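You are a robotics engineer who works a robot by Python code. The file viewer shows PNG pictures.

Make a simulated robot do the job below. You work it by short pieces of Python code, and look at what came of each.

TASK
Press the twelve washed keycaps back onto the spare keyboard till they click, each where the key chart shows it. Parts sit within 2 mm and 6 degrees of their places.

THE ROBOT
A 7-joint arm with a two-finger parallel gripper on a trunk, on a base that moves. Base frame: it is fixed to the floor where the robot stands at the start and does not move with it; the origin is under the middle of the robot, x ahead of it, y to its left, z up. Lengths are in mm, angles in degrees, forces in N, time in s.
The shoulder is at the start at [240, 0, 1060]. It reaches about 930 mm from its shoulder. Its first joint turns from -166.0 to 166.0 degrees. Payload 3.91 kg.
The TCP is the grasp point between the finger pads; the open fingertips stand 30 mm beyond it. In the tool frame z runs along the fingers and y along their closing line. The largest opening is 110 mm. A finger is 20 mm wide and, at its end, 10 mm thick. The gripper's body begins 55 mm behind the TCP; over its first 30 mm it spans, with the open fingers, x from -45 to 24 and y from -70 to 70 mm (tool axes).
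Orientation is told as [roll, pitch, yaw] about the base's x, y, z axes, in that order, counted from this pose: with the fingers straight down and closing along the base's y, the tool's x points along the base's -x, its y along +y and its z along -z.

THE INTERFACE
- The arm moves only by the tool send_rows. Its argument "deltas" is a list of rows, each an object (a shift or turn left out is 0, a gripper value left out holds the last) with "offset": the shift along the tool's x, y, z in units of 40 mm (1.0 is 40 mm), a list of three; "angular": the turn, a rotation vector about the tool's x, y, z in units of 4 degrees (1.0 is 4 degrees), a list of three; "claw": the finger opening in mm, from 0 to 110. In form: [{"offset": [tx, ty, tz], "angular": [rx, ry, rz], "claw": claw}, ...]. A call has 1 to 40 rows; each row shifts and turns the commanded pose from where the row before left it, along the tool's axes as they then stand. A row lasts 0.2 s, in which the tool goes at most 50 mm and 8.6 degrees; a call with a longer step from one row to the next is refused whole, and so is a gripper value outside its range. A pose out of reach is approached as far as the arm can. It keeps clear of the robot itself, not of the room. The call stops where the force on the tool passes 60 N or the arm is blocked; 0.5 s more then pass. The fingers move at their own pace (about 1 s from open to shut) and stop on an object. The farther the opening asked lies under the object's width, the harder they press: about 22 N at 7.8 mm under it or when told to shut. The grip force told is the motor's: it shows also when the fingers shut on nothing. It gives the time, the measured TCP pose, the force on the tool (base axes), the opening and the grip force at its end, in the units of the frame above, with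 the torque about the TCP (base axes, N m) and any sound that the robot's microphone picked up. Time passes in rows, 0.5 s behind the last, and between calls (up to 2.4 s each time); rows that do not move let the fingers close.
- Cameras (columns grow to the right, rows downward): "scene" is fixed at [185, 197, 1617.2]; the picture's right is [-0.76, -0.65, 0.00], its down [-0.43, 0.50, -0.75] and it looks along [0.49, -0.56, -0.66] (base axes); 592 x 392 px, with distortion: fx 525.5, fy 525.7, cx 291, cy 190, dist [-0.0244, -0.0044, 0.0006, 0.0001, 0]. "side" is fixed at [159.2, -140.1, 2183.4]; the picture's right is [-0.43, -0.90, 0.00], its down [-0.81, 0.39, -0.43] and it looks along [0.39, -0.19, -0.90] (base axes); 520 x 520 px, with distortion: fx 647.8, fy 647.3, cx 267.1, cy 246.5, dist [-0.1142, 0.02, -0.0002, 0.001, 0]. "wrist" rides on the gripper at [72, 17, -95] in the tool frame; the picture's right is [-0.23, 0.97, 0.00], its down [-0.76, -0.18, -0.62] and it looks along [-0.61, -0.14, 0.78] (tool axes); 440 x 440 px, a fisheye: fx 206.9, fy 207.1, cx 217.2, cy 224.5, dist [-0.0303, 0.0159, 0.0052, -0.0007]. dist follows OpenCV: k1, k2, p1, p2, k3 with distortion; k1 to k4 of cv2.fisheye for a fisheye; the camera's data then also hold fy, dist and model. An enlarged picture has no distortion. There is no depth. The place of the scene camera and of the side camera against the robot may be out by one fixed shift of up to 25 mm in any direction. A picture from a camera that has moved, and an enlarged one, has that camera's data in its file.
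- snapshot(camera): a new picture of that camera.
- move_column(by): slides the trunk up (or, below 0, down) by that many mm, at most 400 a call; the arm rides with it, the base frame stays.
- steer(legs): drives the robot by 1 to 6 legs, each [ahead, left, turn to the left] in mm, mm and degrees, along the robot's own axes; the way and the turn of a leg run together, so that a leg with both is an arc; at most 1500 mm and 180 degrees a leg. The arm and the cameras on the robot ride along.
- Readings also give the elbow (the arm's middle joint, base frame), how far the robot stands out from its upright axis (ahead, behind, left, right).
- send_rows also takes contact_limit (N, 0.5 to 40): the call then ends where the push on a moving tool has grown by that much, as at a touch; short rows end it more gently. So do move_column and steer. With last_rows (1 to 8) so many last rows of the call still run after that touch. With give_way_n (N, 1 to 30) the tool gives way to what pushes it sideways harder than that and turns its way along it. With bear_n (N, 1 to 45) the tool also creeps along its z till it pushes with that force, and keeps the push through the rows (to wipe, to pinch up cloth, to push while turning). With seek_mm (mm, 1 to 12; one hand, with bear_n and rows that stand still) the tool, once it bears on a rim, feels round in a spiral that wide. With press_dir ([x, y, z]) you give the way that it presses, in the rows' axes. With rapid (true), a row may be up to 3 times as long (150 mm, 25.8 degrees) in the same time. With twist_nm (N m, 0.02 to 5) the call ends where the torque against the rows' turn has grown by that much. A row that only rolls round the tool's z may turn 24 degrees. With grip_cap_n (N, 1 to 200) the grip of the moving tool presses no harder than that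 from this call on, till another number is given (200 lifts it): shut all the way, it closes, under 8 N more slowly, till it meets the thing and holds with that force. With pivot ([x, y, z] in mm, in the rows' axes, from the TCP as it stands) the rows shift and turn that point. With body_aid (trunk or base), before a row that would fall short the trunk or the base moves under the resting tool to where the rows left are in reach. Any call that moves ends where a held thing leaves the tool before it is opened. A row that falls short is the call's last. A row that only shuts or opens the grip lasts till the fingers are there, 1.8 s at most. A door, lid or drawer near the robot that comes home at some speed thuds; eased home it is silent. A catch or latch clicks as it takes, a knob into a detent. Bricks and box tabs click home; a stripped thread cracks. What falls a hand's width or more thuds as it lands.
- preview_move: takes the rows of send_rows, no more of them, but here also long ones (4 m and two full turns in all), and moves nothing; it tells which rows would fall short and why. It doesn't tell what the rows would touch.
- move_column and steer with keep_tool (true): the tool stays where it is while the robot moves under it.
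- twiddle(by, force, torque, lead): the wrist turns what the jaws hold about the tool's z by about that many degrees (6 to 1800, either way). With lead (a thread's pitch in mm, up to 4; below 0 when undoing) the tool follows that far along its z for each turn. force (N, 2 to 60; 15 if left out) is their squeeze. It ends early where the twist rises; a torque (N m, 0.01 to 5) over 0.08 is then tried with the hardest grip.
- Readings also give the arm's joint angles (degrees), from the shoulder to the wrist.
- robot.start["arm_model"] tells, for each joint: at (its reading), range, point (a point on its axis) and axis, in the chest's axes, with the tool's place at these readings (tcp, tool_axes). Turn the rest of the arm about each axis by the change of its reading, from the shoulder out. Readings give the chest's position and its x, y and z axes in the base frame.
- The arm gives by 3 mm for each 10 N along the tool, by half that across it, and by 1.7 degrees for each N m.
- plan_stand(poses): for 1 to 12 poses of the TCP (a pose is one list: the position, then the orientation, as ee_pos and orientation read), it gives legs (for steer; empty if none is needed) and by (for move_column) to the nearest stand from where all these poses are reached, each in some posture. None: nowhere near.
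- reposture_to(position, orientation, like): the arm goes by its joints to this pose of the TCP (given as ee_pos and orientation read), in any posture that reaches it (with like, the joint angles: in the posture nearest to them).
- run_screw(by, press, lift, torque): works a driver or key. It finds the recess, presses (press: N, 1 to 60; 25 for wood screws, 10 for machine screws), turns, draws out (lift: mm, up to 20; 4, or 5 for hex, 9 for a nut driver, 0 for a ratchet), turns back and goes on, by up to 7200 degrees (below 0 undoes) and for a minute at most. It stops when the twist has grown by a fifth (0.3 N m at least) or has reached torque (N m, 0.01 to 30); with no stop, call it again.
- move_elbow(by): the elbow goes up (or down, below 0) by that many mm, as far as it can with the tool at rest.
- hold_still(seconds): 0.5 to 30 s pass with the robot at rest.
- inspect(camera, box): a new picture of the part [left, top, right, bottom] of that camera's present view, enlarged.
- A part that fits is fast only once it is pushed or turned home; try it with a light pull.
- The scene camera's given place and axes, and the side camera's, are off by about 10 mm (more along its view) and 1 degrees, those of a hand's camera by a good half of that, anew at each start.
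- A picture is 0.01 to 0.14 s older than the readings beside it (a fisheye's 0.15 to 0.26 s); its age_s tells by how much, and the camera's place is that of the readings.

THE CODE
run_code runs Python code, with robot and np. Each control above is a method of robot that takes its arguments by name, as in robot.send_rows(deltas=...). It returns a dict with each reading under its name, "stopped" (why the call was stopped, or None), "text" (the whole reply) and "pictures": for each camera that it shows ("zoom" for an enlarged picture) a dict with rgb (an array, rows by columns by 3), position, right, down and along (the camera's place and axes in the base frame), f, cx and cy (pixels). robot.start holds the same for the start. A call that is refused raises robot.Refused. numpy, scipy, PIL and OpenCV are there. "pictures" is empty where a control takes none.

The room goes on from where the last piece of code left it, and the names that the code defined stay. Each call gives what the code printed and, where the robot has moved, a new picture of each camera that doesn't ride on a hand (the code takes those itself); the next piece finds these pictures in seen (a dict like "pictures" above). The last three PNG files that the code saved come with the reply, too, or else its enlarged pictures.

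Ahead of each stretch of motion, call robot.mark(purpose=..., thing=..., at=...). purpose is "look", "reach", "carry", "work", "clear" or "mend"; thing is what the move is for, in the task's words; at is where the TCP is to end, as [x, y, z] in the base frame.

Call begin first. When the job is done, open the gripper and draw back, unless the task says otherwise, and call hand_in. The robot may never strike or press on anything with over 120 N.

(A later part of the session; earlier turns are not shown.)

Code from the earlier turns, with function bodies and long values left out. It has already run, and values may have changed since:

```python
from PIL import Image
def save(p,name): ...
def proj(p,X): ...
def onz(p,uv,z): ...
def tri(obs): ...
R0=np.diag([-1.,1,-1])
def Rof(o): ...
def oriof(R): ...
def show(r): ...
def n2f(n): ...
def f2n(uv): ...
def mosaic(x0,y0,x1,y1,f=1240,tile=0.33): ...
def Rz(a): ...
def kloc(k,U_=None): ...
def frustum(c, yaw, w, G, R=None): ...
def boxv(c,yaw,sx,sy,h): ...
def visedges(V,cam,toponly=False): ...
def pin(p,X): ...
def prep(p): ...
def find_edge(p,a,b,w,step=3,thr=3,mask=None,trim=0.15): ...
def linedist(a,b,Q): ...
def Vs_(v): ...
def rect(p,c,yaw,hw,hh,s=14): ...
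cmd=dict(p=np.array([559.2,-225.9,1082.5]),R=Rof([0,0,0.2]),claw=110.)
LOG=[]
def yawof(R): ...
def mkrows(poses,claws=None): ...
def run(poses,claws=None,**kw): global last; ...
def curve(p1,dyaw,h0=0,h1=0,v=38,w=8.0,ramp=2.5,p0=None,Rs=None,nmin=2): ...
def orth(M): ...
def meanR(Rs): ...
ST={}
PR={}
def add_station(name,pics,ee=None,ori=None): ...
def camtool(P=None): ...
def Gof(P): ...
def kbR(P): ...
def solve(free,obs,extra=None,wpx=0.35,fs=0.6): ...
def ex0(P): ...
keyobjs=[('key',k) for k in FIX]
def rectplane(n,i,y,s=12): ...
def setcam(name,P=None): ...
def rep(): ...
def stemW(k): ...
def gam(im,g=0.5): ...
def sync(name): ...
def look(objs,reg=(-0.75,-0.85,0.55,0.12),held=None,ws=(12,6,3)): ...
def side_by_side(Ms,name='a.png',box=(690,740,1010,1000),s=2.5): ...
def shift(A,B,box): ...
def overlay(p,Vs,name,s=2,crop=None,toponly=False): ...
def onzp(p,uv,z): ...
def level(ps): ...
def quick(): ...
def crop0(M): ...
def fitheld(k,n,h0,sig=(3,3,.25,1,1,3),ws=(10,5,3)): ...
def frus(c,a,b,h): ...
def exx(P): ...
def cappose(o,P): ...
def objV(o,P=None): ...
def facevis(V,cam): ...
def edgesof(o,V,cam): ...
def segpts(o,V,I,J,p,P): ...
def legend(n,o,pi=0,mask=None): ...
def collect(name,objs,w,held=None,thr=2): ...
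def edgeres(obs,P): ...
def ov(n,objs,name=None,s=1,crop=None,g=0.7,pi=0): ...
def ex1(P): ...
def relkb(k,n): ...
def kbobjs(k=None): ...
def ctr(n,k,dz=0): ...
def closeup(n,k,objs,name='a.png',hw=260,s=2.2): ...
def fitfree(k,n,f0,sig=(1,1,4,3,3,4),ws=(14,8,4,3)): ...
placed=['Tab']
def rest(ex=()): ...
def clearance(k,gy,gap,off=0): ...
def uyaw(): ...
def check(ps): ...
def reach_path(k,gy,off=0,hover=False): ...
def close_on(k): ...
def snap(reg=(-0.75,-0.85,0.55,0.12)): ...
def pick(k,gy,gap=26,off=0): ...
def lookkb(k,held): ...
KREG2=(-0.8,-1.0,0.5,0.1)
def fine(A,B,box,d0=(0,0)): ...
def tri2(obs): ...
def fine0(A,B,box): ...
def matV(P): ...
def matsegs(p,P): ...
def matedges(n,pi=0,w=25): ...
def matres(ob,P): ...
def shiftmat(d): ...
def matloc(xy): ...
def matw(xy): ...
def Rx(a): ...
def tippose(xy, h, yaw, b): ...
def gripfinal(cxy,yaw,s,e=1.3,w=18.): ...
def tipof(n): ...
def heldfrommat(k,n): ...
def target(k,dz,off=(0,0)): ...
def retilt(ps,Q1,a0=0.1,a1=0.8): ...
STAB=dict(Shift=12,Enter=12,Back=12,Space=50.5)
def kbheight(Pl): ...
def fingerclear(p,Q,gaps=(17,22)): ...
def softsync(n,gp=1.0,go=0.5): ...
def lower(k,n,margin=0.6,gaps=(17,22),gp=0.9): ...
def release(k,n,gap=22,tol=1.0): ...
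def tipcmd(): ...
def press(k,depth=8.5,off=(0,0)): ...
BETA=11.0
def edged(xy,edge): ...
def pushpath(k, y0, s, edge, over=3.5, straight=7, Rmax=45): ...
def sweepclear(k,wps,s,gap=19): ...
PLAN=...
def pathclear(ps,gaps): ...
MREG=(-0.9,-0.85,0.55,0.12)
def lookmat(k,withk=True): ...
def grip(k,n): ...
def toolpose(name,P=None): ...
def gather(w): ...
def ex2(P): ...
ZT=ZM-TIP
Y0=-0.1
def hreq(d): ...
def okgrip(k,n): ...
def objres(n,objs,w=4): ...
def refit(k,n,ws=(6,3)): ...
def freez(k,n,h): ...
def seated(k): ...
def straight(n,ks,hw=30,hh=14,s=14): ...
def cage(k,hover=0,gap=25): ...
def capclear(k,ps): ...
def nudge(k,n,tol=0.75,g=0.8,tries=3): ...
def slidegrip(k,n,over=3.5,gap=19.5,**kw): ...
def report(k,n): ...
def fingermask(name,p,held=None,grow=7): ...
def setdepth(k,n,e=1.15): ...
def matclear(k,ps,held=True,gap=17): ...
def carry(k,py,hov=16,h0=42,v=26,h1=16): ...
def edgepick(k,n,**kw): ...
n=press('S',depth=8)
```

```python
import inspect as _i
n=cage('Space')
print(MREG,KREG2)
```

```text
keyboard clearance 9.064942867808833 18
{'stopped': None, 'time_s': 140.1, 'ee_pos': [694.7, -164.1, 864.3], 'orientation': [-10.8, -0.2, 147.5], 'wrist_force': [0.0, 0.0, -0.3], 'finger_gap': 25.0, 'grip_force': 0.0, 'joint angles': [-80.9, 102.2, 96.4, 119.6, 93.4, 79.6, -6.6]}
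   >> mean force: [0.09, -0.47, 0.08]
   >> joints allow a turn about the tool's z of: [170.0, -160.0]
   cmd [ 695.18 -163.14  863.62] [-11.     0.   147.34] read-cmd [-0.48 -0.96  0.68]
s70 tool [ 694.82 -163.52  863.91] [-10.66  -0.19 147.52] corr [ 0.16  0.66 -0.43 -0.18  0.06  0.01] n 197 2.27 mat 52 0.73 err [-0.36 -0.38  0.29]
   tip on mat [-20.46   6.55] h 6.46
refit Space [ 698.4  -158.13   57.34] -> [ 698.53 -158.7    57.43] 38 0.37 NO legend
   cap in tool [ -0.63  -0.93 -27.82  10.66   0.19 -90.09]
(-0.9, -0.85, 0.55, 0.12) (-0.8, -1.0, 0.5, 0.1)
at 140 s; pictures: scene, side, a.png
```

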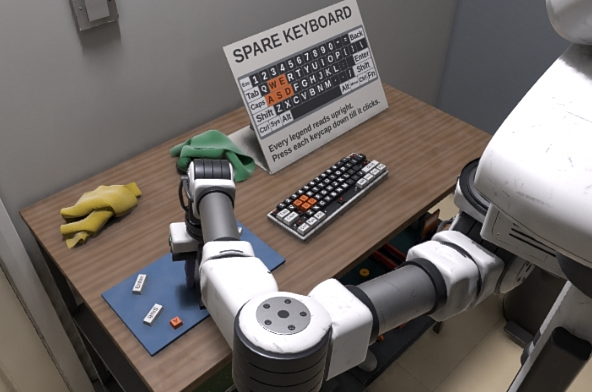

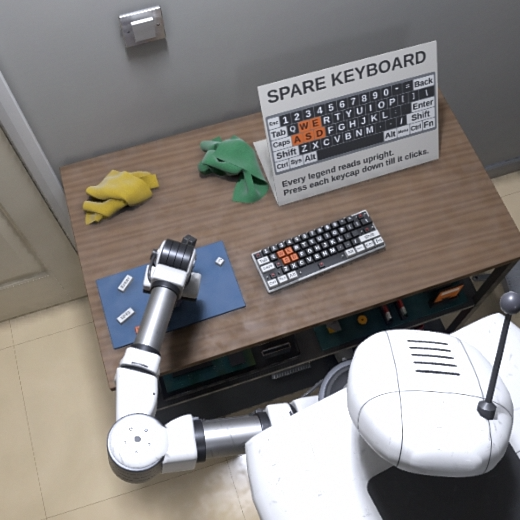

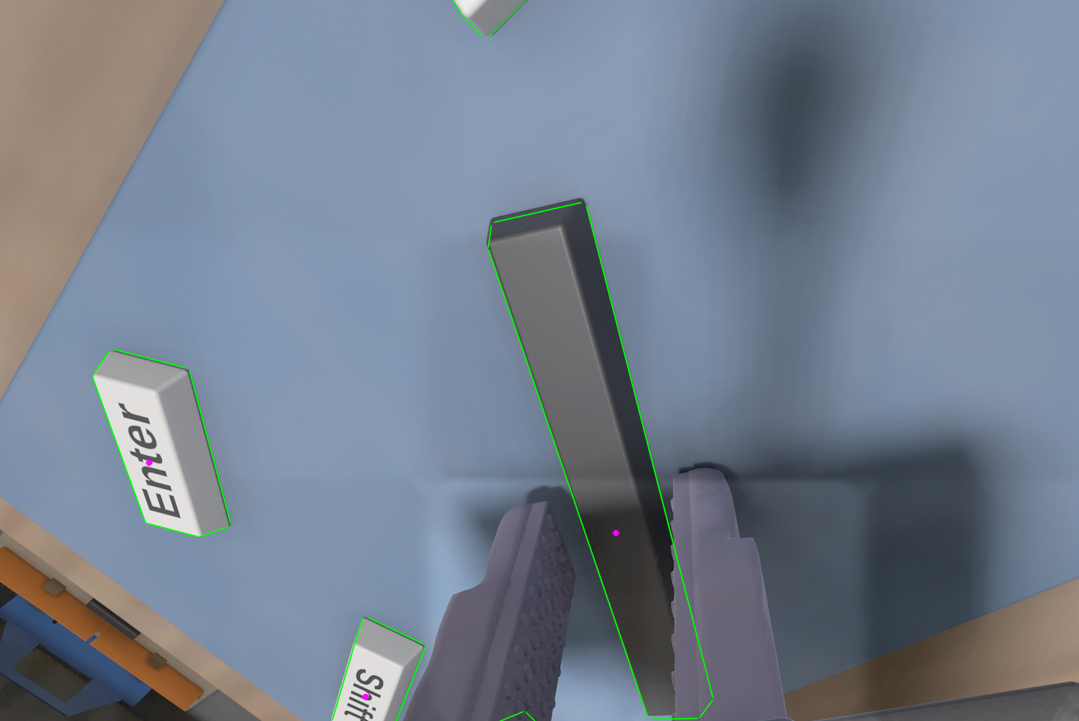

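```python
n2,M=snap((-0.9,-0.85,0.55,0.3))
PR['st_'+n2]=PR['st_'+n].copy()
refit('Space',n2,ws=(14,8,4,3))
p=ST[n2]['pics'][0]
c,R=cappose(('mat','Space'),PR)
ims=[]
for sg in(1,-1):
    u,v=pin(p,c+R@[0,sg*58,-4])[0]
    ims.append(ov(n2,[('mat','Space')],None,s=2.2,crop=(u-130,v-130,u+130,v+130),g=.5))
save(np.hstack(ims),'a.png')
```

```text
refit Space [ 698.53 -158.7    57.43] -> [ 699.13 -159.07   57.46] 65 0.24 NO legend
at 140 s; pictures: a.png
```

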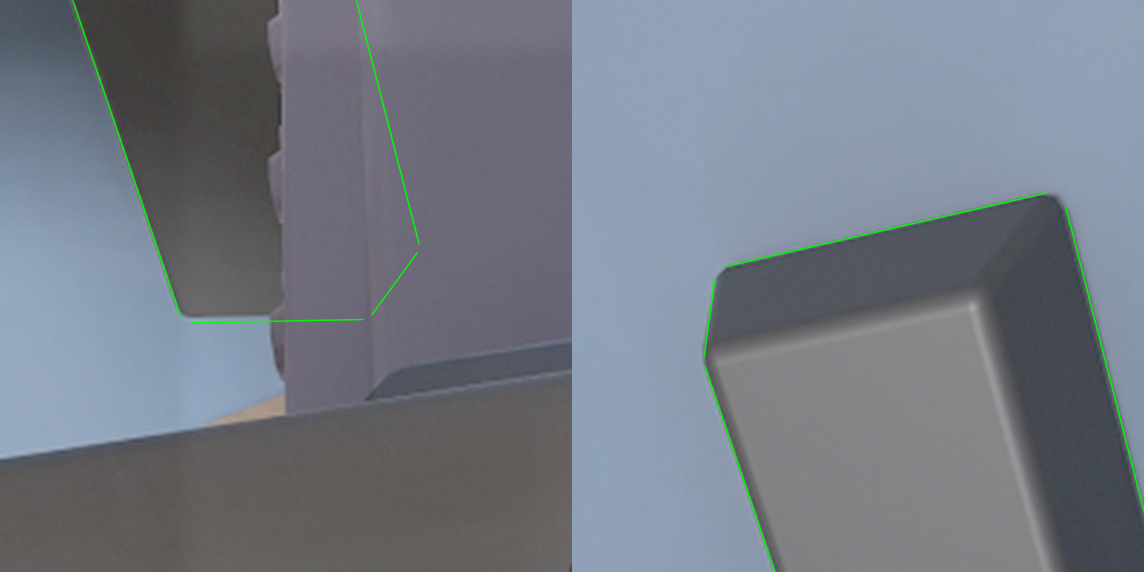

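```python
def endscan(n,o,rng=12):
    # offset along the bar that best fits the near end's silhouette
    setcam(n);p=ST[n]['pics'][0];c,R=cappose(o,PR);V=objV(o)
    sg=np.sign((p['position']-c)@R[:,1]);near=[i for i in range(8) if (V[i]-c)@R[:,1]*sg>0]
    E=np.array([e for e in edgesof(o,V,p['position']) if e[0] in near and e[1] in near])
    from scipy.ndimage import map_coordinates as mc
    im=p['rgb'].astype(float);ds=np.arange(-rng,rng,.1);sc_=[]
    for d in ds:
        A,B=segpts(o,V+d*R[:,1],E[:,0],E[:,1],p,PR);tot=0
        for a,b in zip(A,B):
            L=np.linalg.norm(b-a);t=(b-a)/L;nn=np.array([-t[1],t[0]]);q=a+np.linspace(.15,.85,15)[:,None]*(b-a)
            f=lambda q:np.stack([mc(im[...,j],q.T[::-1],order=1) for j in range(3)],1)
            tot+=L*np.linalg.norm((f(q+2*nn)-f(q-2*nn)).mean(0))
        sc_.append(tot)
    d=ds[int(np.argmax(sc_))];print('endscan',round(d,2),round(max(sc_)));return d
def refitbar(n):
    d=endscan(n,('mat','Space'));PR['c_Space'][:2]+=d*Rz(PR['c_Space'][2])[:2,1];refit('Space',n,ws=(14,8,4,3));report('Space',n)
    ov(n,rest(),'b.png',s=.6,g=.6)
endscan(n,('mat','Space'))
n=slidegrip('Space',n,Rmax=22)
refitbar(n);print(okgrip('Space',n))
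```

```text
endscan -0.0 21177
{'stopped': None, 'time_s': 144.2, 'ee_pos': [631.5, -164.2, 855.6], 'orientation': [-11.3, 0.0, 83.2], 'wrist_force': [0.7, 0.2, 0.2], 'finger_gap': 18.9, 'grip_force': 0.2, 'joint angles': [-96.6, 99.4, 94.9, 130.4, 91.3, 70.2, 62.5]}
   >> mean force: [0.71, 0.02, 0.98]
   >> joints allow a turn about the tool's z of: [110.0, -230.0]
   cmd [ 631.7  -163.69  857.83] [-11.    0.   83.3] read-cmd [-0.2  -0.51 -2.23]
s72 tool [ 631.53 -164.08  855.97] [-11.34  -0.01  83.27] corr [-0.34  0.21  0.2  -0.03 -0.01  0.01] n 36 0.64 mat 19 1.34 err [-0.17 -0.39 -1.86]
   tip on mat [-79.55  -6.63] h -1.42
refit Space [ 637.94 -166.35   -6.7 ] -> [ 637.51 -165.12   -6.65] 46 0.2 NO legend
   edge distance: tip 5.45 cap 5.38 e 3.1 cap in tool [ -0.34  -2.16 -20.04  11.34   0.01 -89.92]
endscan -3.6 19430
refit Space [ 637.09 -168.7    -6.65] -> [ 637.09 -168.71   -6.64] 58 0.15 NO legend
   edge distance: tip 5.45 cap 5.38 e 3.1 cap in tool [ -3.95  -2.17 -20.04  11.34   0.01 -89.91]
False
at 144 s; pictures: scene, side, b.png
```

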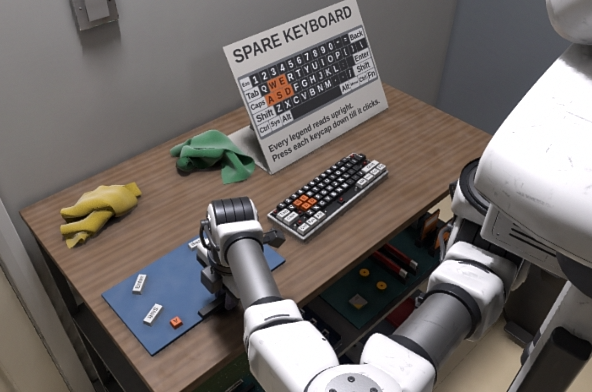

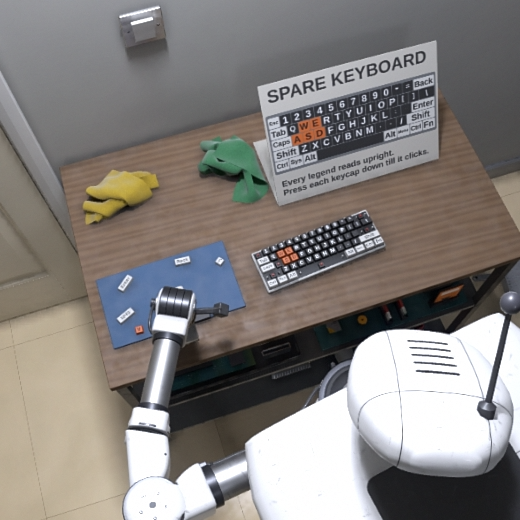

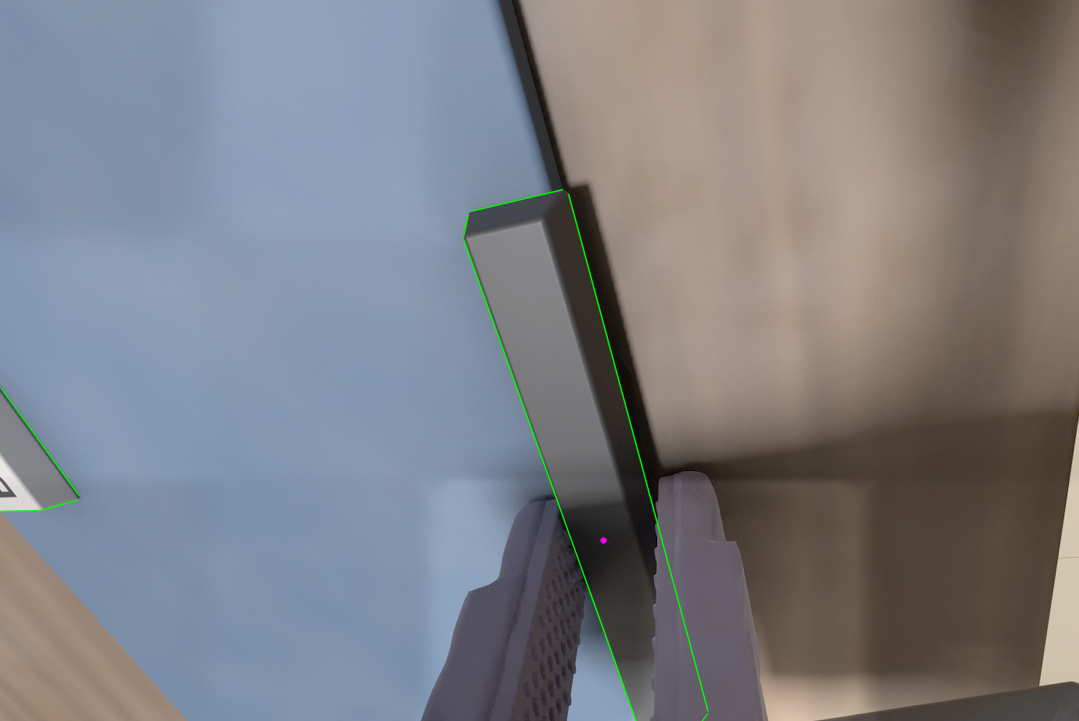

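```python
def setdepth(k,n,e=1.15,centre=True):
    e0=17.7/2*np.sin(np.radians(BETA))-(tipof(n)[2]-ZT);p=cmd['p'].copy();d=cmd['R']@[0,0,-(e0-e)]
    dx=(cmd['R']@R0)@[heldfrommat(k,n)[0],0,0] if centre and abs(heldfrommat(k,n)[0])>1.5 else np.zeros(3)
    r=run([(p+d+dx*a,cmd['R']) for a in (.6,1,1,1)]);cmd['p']=p+.3*d+dx
    n=lookmat(k,False)
    if k=='Space':refitbar(n)
    else:refit(k,n);report(k,n)
    return n
n=setdepth('Space',n,1.4);print(okgrip('Space',n))
```

```text
{'stopped': None, 'time_s': 145.2, 'ee_pos': [630.6, -169.5, 858.3], 'orientation': [-11.2, -0.2, 83.3], 'wrist_force': [0.0, -0.4, 1.2], 'finger_gap': 18.9, 'grip_force': 0.1, 'joint angles': [-96.5, 98.7, 94.2, 130.8, 91.5, 71.2, 61.9]}
   >> mean force: [0.31, 0.11, 0.2]
   >> joints allow a turn about the tool's z of: [110.0, -230.0]
   cmd [ 630.92 -167.57  859.5 ] [-11.    0.   83.3] read-cmd [-0.32 -1.93 -1.2 ]
s73 tool [ 630.36 -168.53  859.19] [-11.22  -0.19  83.43] corr [-0.17  1.06  0.1  -0.01  0.01  0.12] n 43 0.49 mat 20 1.85 err [-0.78 -0.93  0.86]
   tip on mat [-80.25 -11.07] h 1.8
endscan -0.7 15292
refit Space [ 637.01 -169.41   -6.64] -> [ 636.54 -169.38   -6.58] 55 0.17 NO legend
   edge distance: tip 4.75 cap 4.91 e -0.11 cap in tool [ -0.22  -1.75 -23.23  11.22   0.19 -90.01]
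False
at 145 s; pictures: scene, side, b.png
```

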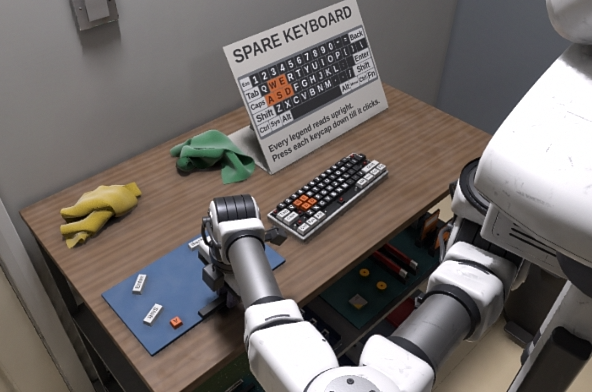

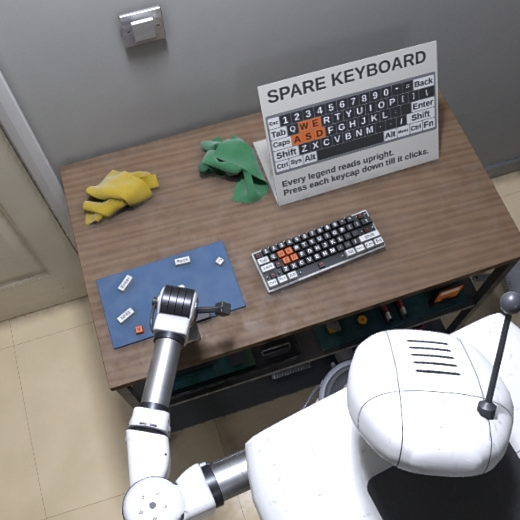

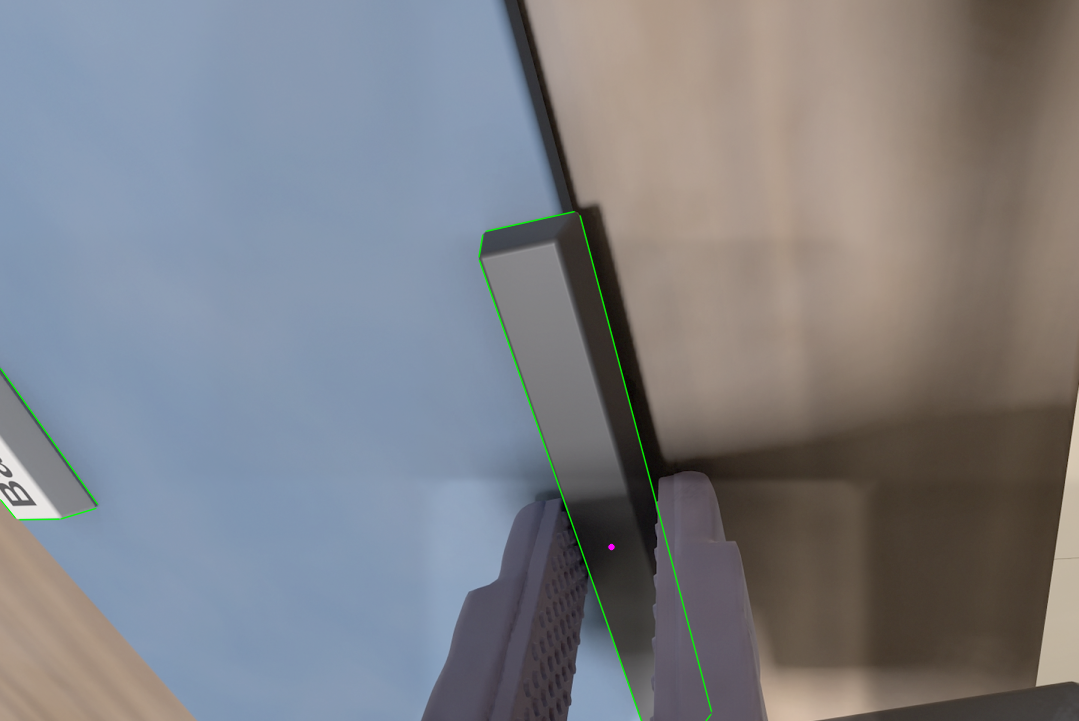

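```python
n=setdepth('Space',n,1.3);ok=okgrip('Space',n);print(ok)
if ok:
    nG=grip('Space',n);endscan(nG,('held','Space',nG))
```

```text
{'stopped': None, 'time_s': 146.1, 'ee_pos': [631.5, -167.6, 858.1], 'orientation': [-11.4, -0.2, 83.4], 'wrist_force': [-1.6, -0.3, -0.1], 'finger_gap': 18.9, 'grip_force': 0.0, 'joint angles': [-96.5, 98.6, 94.3, 130.8, 91.6, 71.1, 61.8]}
   >> mean force: [0.21, -0.01, 0.23]
   >> joints allow a turn about the tool's z of: [110.0, -230.0]
   cmd [ 631.41 -167.63  856.95] [-11.    0.   83.3] read-cmd [0.09 0.03 1.15]
s74 tool [ 630.99 -167.79  857.55] [-11.35  -0.16  83.32] corr [-0.59 -0.09 -0.23 -0.02  0.04 -0.03] n 42 0.36 mat 19 2.15 err [-0.23 -0.18 -0.37]
   tip on mat [-79.64 -10.29] h 0.17
endscan 0.6 16470
refit Space [ 636.61 -168.79   -6.58] -> [ 636.96 -168.83   -6.68] 56 0.13 NO legend
   edge distance: tip 5.36 cap 5.27 e 1.52 cap in tool [ -0.4   -1.83 -21.59  11.35   0.16 -90.  ]
True
{'stopped': None, 'time_s': 147.1, 'ee_pos': [631.5, -167.7, 858.2], 'orientation': [-11.4, -0.2, 83.4], 'wrist_force': [-0.1, -0.7, 0.2], 'finger_gap': 16.5, 'grip_force': 21.9, 'joint angles': [-96.5, 98.6, 94.3, 130.8, 91.6, 71.1, 61.8]}
   >> mean force: [-0.07, -0.26, 0.14]
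   >> joints allow a turn about the tool's z of: [110.0, -230.0]
   cmd [ 631.22 -167.61  857.91] [-11.    0.   83.3] read-cmd [ 0.28 -0.09  0.29]
Traceback (most recent call last):
  File "code82", line 3, in <module>
    nG=grip('Space',n);endscan(nG,('held','Space',nG))
  File "code54", line 37, in grip
    r=run([(cmd['p'],cmd['R'])]*2,[0]*2);assert 16.6<r['finger_gap']<18.2
                                                ^^^^^^^^^^^^^^^^^^^^^^^^^
AssertionError
at 147 s; pictures: scene, side, b.png
```

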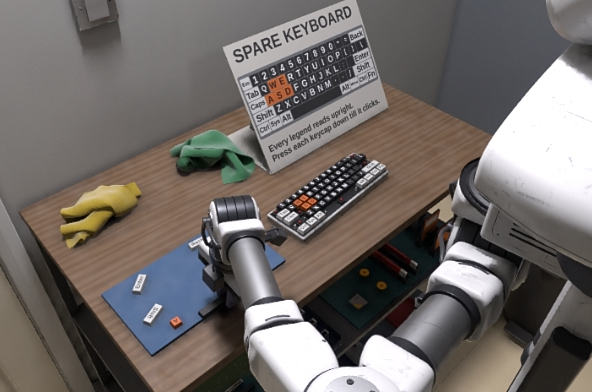

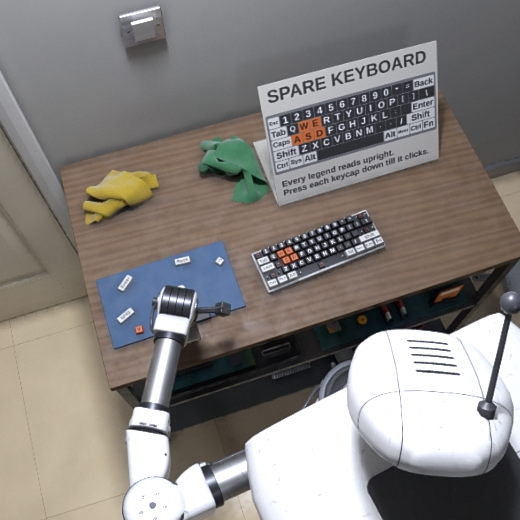

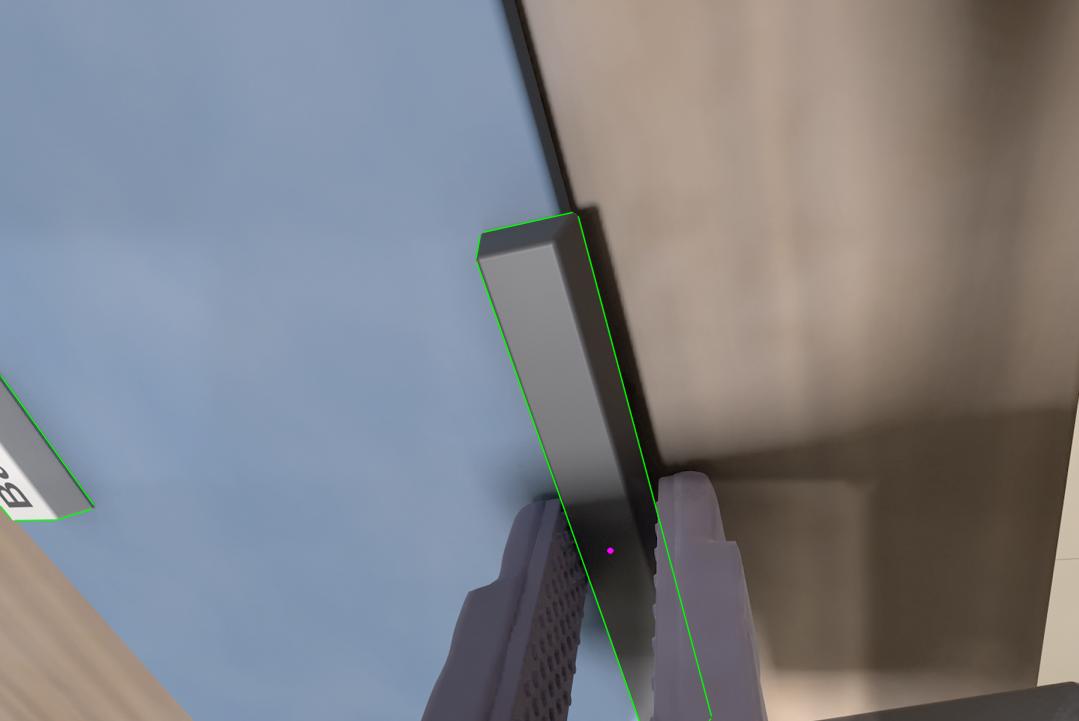

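```python
print([(l[2]['time_s'],l[2]['finger_gap']) for l in LOG if l[2]['grip_force']>15 and l[2]['finger_gap']>5])
k='Space';dl,s,edge,py=PLAN[k];h=heldfrommat(k,n)
nG,M=snap((-0.6,-1.0,0.35,0.2))
y=Y0-s*1.65;h[2]+=(y-h[1])*s*0.19;h[1]=y;h[3]=s*10.7;h[4]=0;h[5]=-90
fitheld(k,nG,h,sig=(3,.5,.1,.3,.5,1.5),ws=(10,5,3));endscan(nG,('held',k,nG))
ov(nG,[('held',k,nG)],'c.png',s=.9,g=.5,crop=(200,450,1100,1488))
```

```text
[(30.0, 17.3), (30.7, 17.2), (35.3, 17.2), (36.7, 17.2), (37.5, 17.2), (47.5, 16.9), (49.0, 15.5), (49.9, 15.3), (51.3, 16.8), (58.4, 17.1), (59.3, 17.1), (62.2, 17.1), (63.6, 17.1), (74.3, 16.9), (78.1, 16.9), (79.5, 16.9), (91.4, 16.7), (95.1, 16.7), (96.5, 16.7), (97.2, 16.7), (110.6, 17.2), (115.5, 17.2), (116.9, 17.2), (127.5, 17.0), (131.5, 17.0), (132.9, 17.0), (147.1, 16.5)]
held Space [ -0.39  -1.39 -21.58  10.71  -0.05 -89.97] 57 0.17
endscan -0.0 20389
at 147 s; pictures: c.png
```

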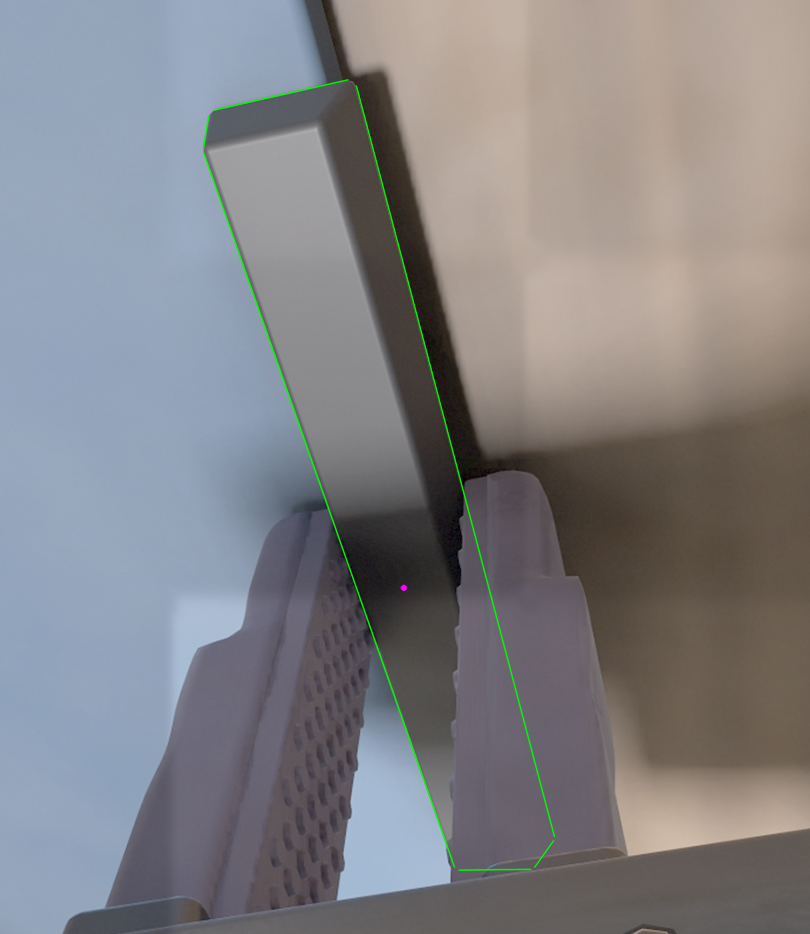

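```python
src=_i.getsource(grip).replace('16.6<','16.3<');exec(src)
print(STAB)
n=carry('Space',87,hov=16,h0=58,h1=26,v=28)
endscan(n,('held','Space',n))
ov(n,[('held','Space',n)]+keyobjs,'b.png',s=.7,g=.5)
```

```text
{'Shift': 12, 'Enter': 12, 'Back': 12, 'Space': 50.5}
clearances (np.float64(9.014724393236984), np.float64(6.597727539033902), np.float64(28.307186846562722)) 19
{'stopped': None, 'time_s': 151.0, 'ee_pos': [618.5, -498.8, 885.5], 'orientation': [-10.8, 0.2, 86.8], 'wrist_force': [-0.3, 0.6, 0.0], 'finger_gap': 16.5, 'grip_force': 22.1, 'joint angles': [-43.2, 108.8, 92.5, 136.7, 89.8, 74.5, -1.1]}
   >> mean force: [-0.45, -0.17, -0.23]
   >> joints allow a turn about the tool's z of: [170.0, -170.0]
   cmd [ 618.64 -498.03  886.84] [-10.71   0.05  87.02] read-cmd [-0.14 -0.77 -1.34]
s76 tool [ 617.83 -499.71  886.09] [-10.84   0.19  86.75] corr [-0.72 -1.05  0.09 -0.04  0.    0.01] legends 24 med 0.2 err [-0.81 -1.68 -0.74]
held Space [ -0.32  -1.37 -21.58  10.71  -0.06 -89.94] 55 0.15
REL [-0.69 -1.73 15.27] [-0.12 -0.13 -0.24]
slip in hand [ 0.07  0.02  0.    0.   -0.01  0.03]
endscan -2.4 22144
at 151 s; pictures: scene, side, a.png, b.png
```

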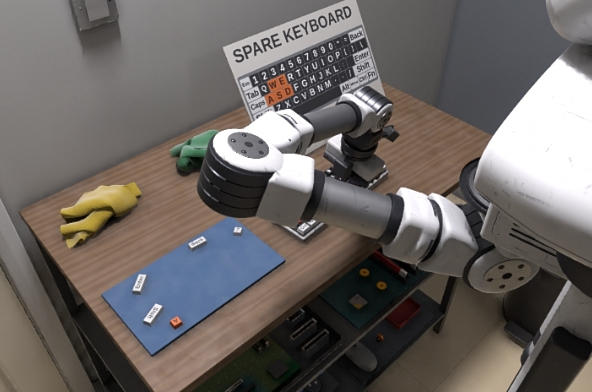

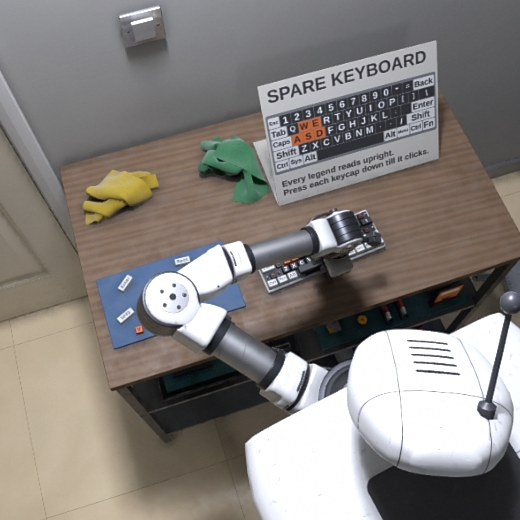

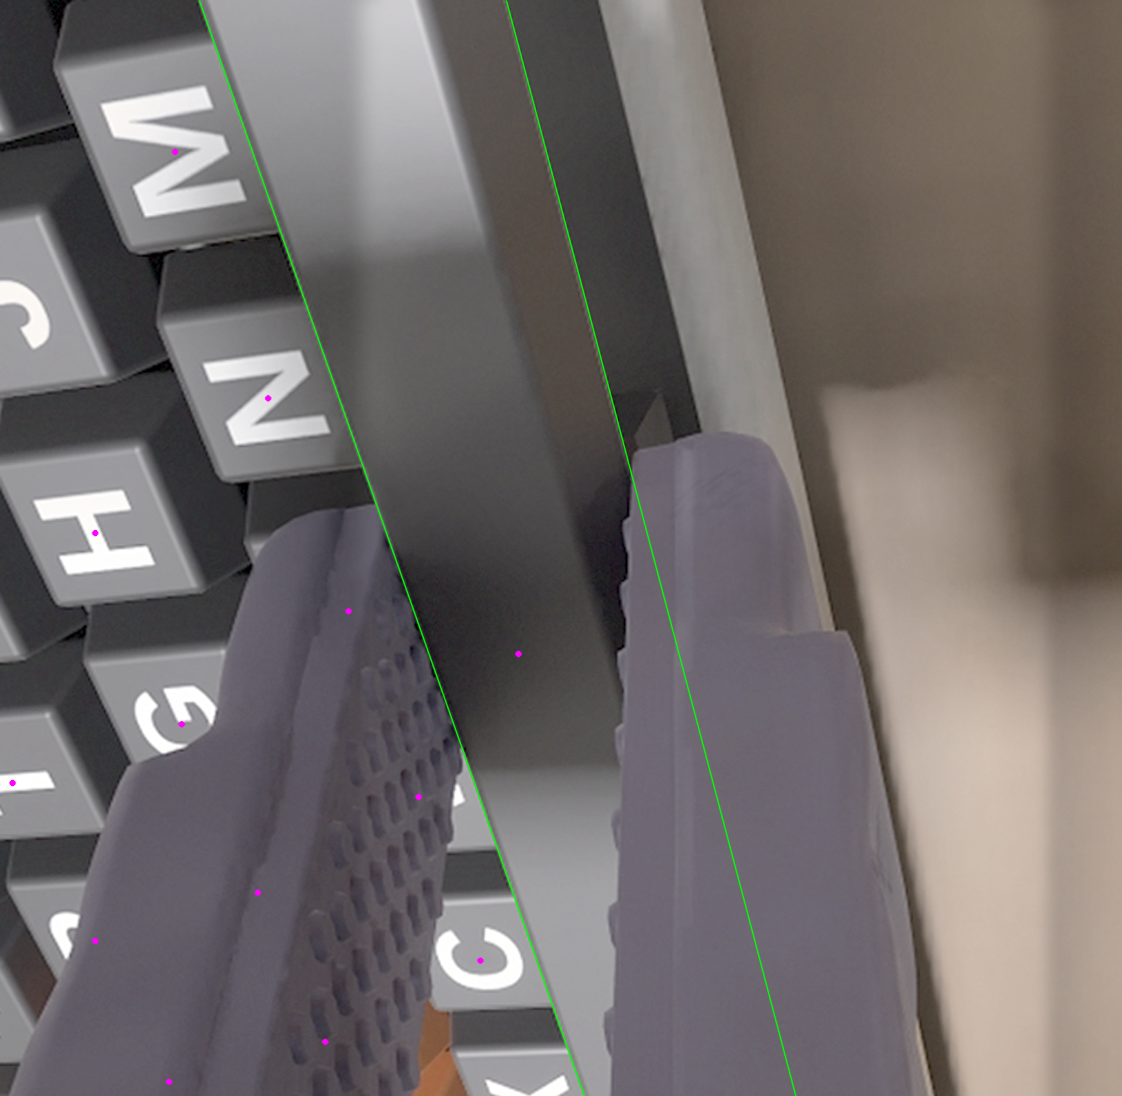

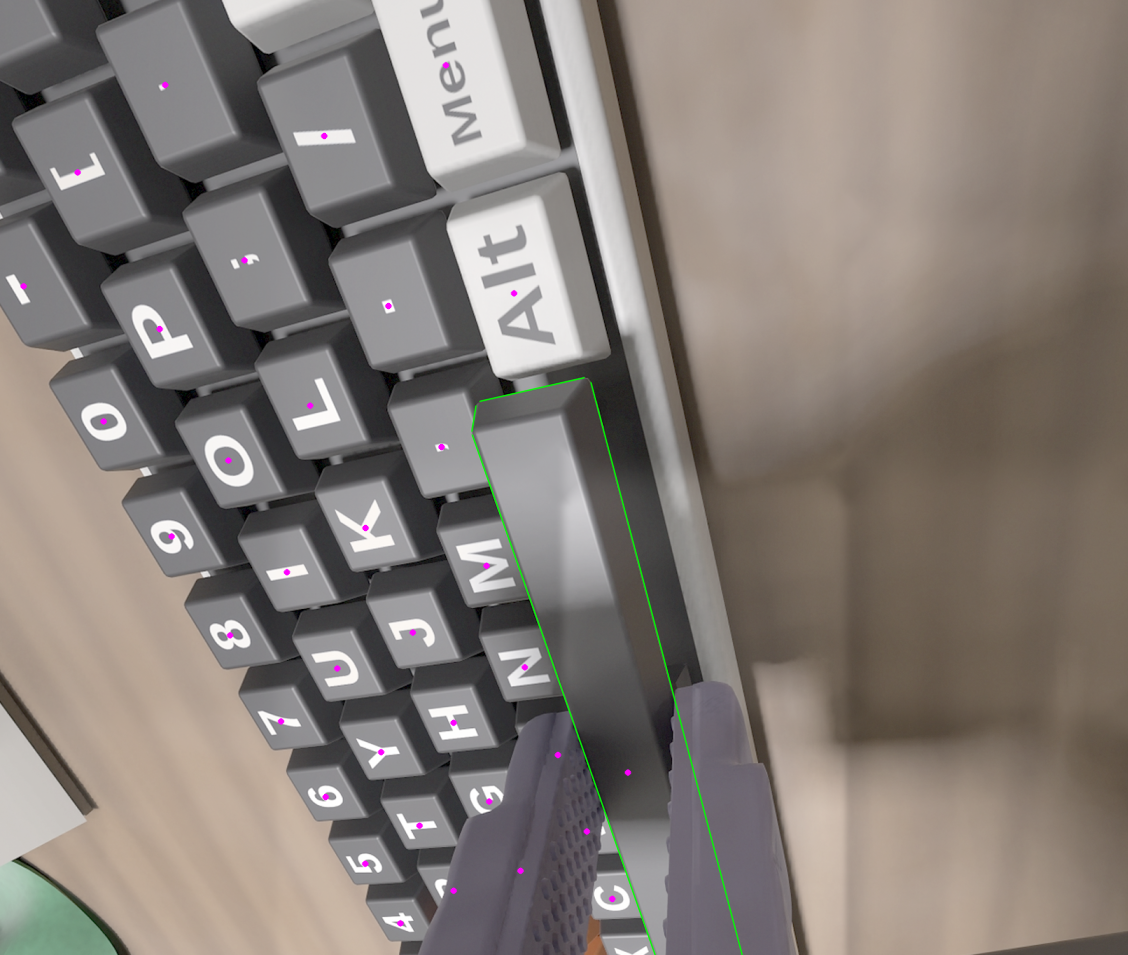

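```python
n=lower('Space',n,gp=.75)
ov(n,[('held','Space',n)]+keyobjs,'b.png',s=.7,g=.5)
```

```text
release height 7.583238752483888
{'stopped': None, 'time_s': 152.4, 'ee_pos': [618.7, -498.4, 879.0], 'orientation': [-11.0, 0.3, 87.1], 'wrist_force': [-0.3, 0.8, -1.2], 'finger_gap': 16.5, 'grip_force': 21.6, 'joint angles': [-42.9, 108.4, 93.9, 136.8, 91.2, 74.0, -2.0]}
   >> mean force: [0.24, 0.0, 0.06]
   >> joints allow a turn about the tool's z of: [170.0, -170.0]
   cmd [ 618.65 -498.09  878.42] [-10.71   0.06  86.99] read-cmd [ 0.05 -0.31  0.58]
s77 tool [ 618.37 -498.82  878.2 ] [-10.9    0.25  87.24] corr [-0.8  -0.14 -0.73 -0.01  0.06  0.05] legends 23 med 0.2 err [-0.29 -0.73 -0.22]
held Space [ -0.32  -1.44 -21.57  10.74  -0.02 -89.98] 57 0.22
REL [-0.11 -0.79  7.4 ] [-0.23 -0.16  0.2 ]
at 152 s; pictures: scene, side, a.png, b.png
```

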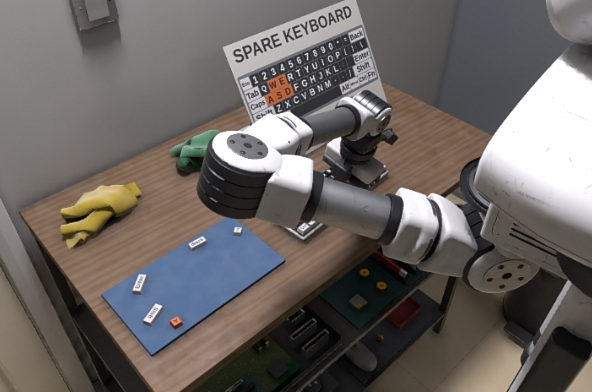

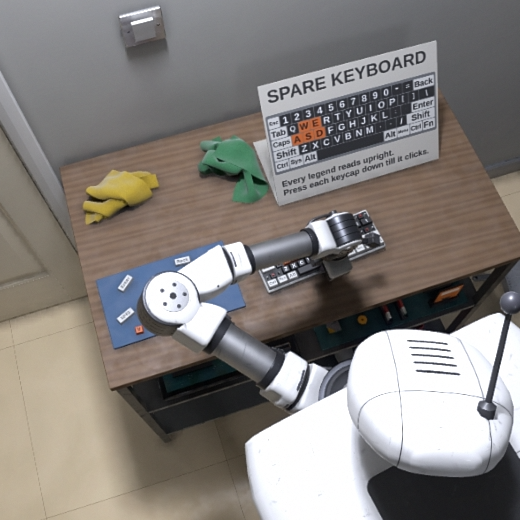

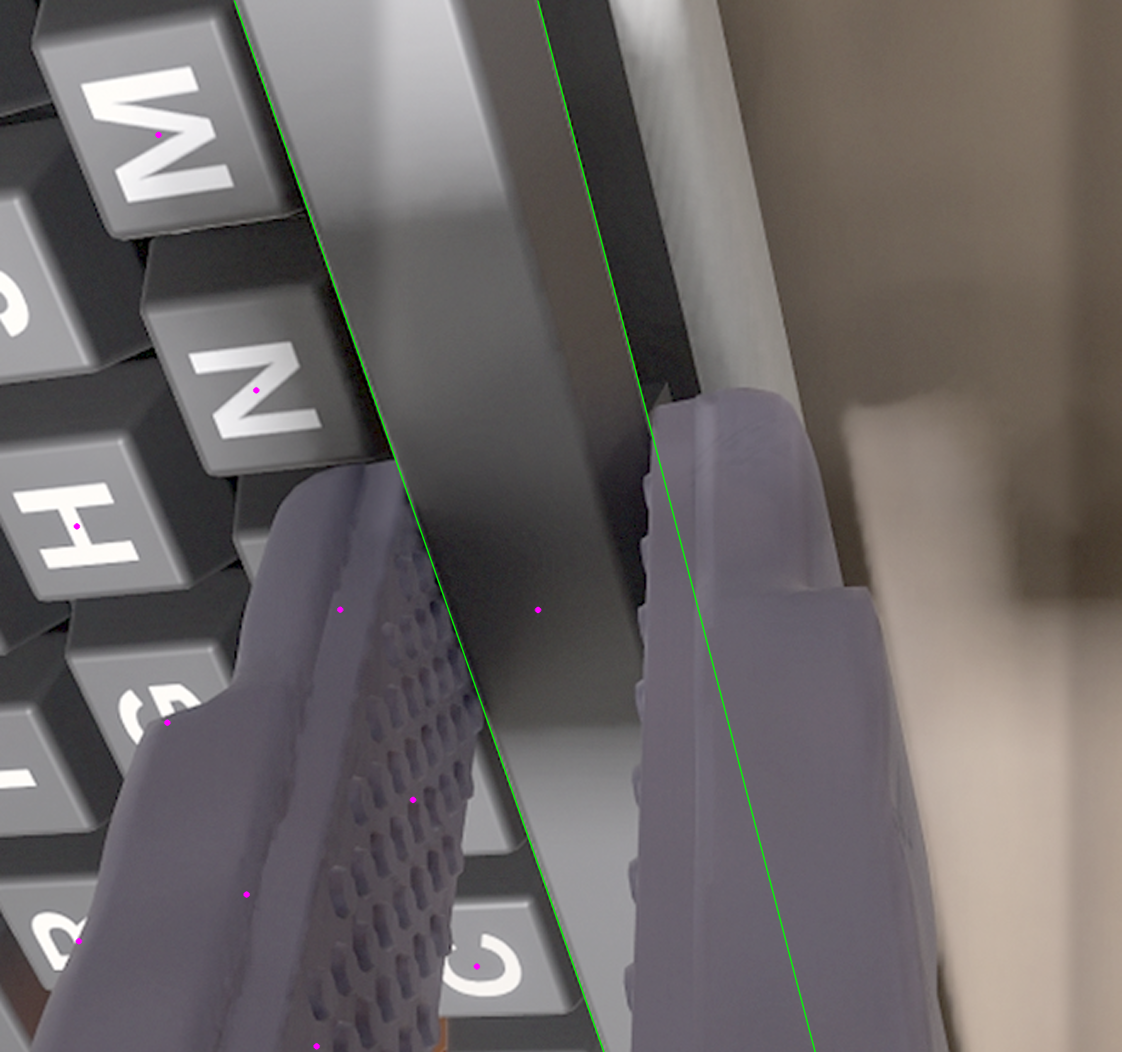

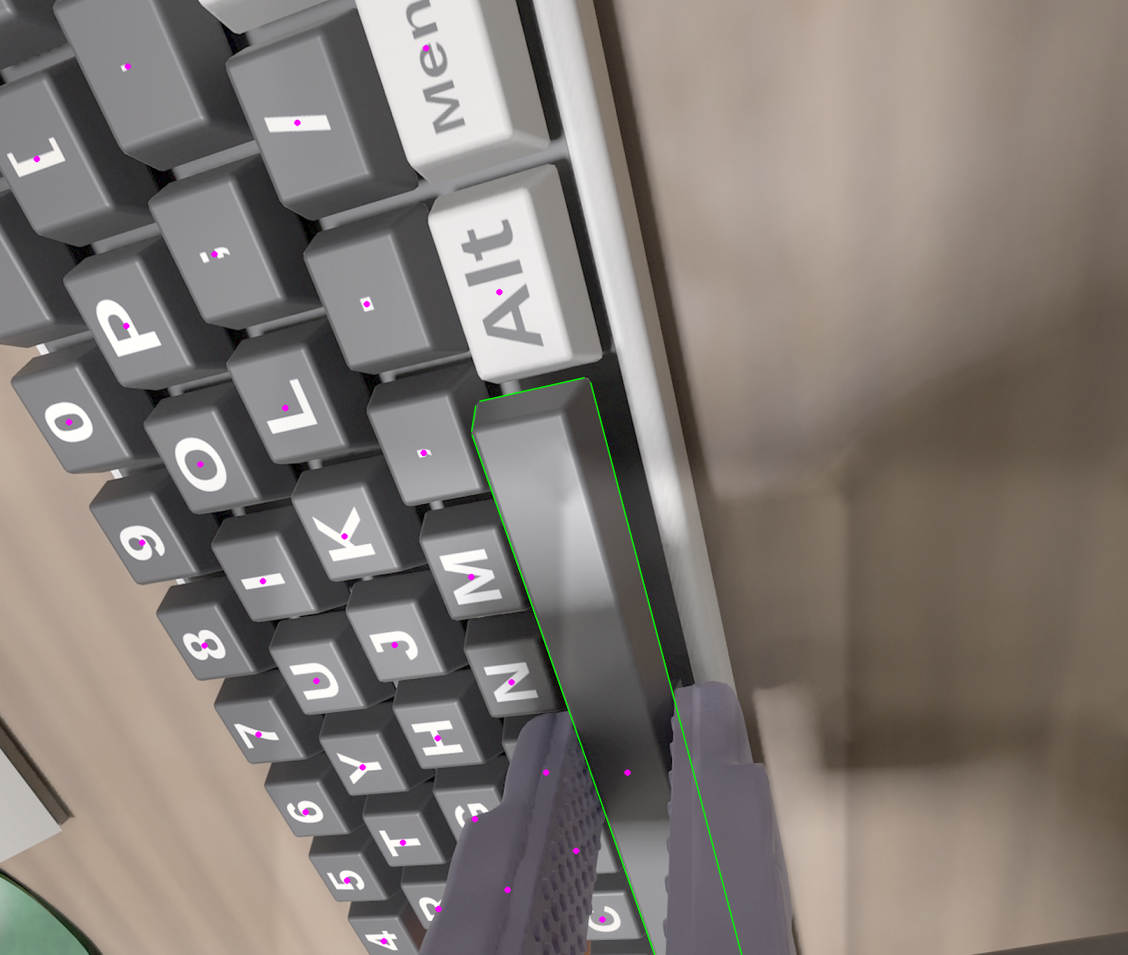

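```python
n=nudge('Space',n,tol=.6)
rel=relkb('Space',n)
if abs(rel[1][2])<.5 and np.abs(rel[0][:2]).max()<.7:
    n=release('Space',n)
    ov(n,[('free','Space')]+keyobjs,'b.png',s=.7,g=.5)
```

```text
{'stopped': None, 'time_s': 153.1, 'ee_pos': [619.4, -497.3, 878.0], 'orientation': [-10.9, 0.3, 87.1], 'wrist_force': [0.4, 0.1, -0.3], 'finger_gap': 16.5, 'grip_force': 22.1, 'joint angles': [-43.0, 108.4, 93.9, 136.8, 91.2, 74.0, -1.9]}
   >> mean force: [0.15, 0.37, -0.02]
   >> joints allow a turn about the tool's z of: [170.0, -170.0]
   cmd [ 618.77 -497.47  878.42] [-10.71   0.06  86.99] read-cmd [ 0.63  0.17 -0.42]
s78 tool [ 618.42 -497.33  878.  ] [-10.91   0.23  87.21] corr [-0.85  0.04  0.15 -0.03  0.02  0.07] legends 23 med 0.26 err [-0.24  0.77 -0.43]
held Space [ -0.33  -1.45 -21.57  10.77   0.01 -90.  ] 57 0.23
REL [-0.12  0.71  7.2 ] [-0.25 -0.14  0.15]
{'stopped': None, 'time_s': 153.8, 'ee_pos': [619.4, -497.2, 878.0], 'orientation': [-10.9, 0.3, 87.1], 'wrist_force': [-0.1, -0.2, -0.5], 'finger_gap': 16.5, 'grip_force': 21.9, 'joint angles': [-43.0, 108.4, 93.9, 136.8, 91.2, 74.0, -1.9]}
   >> mean force: [-0.2, 0.04, 0.03]
   >> joints allow a turn about the tool's z of: [170.0, -170.0]
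   cmd [ 618.72 -498.67  878.43] [-10.71   0.06  86.99] read-cmd [ 0.68  1.47 -0.43]
s79 tool [ 618.39 -498.04  877.9 ] [-10.91   0.24  87.21] corr [-0.93 -0.78  0.06 -0.04  0.02  0.06] legends 23 med 0.25 err [-0.27  0.05 -0.52]
held Space [ -0.32  -1.44 -21.56  10.79   0.04 -90.01] 57 0.18
REL [-0.12 -0.01  7.11] [-0.28 -0.11  0.15]
{'stopped': None, 'time_s': 154.8, 'ee_pos': [619.4, -497.2, 878.1], 'orientation': [-10.9, 0.3, 87.1], 'wrist_force': [0.3, -0.4, -0.1], 'finger_gap': 21.7, 'grip_force': 0.2, 'joint angles': [-43.0, 108.4, 93.9, 136.8, 91.2, 74.0, -1.9]}
   >> mean force: [-0.14, 0.0, 0.01]
   >> joints allow a turn about the tool's z of: [170.0, -170.0]
   cmd [ 618.65 -498.09  878.42] [-10.71   0.06  86.99] read-cmd [ 0.75  0.89 -0.32]
s80 tool [ 618.37 -498.04  877.93] [-10.91   0.24  87.21] corr [-0.89 -0.77  0.03 -0.04  0.02  0.06] legends 23 med 0.24 err [-0.28  0.06 -0.5 ]
free Space [ 0.    0.    1.22 -0.03 -0.    0.34] 23 0.15
at 155 s; pictures: scene, side, a.png, b.png
```

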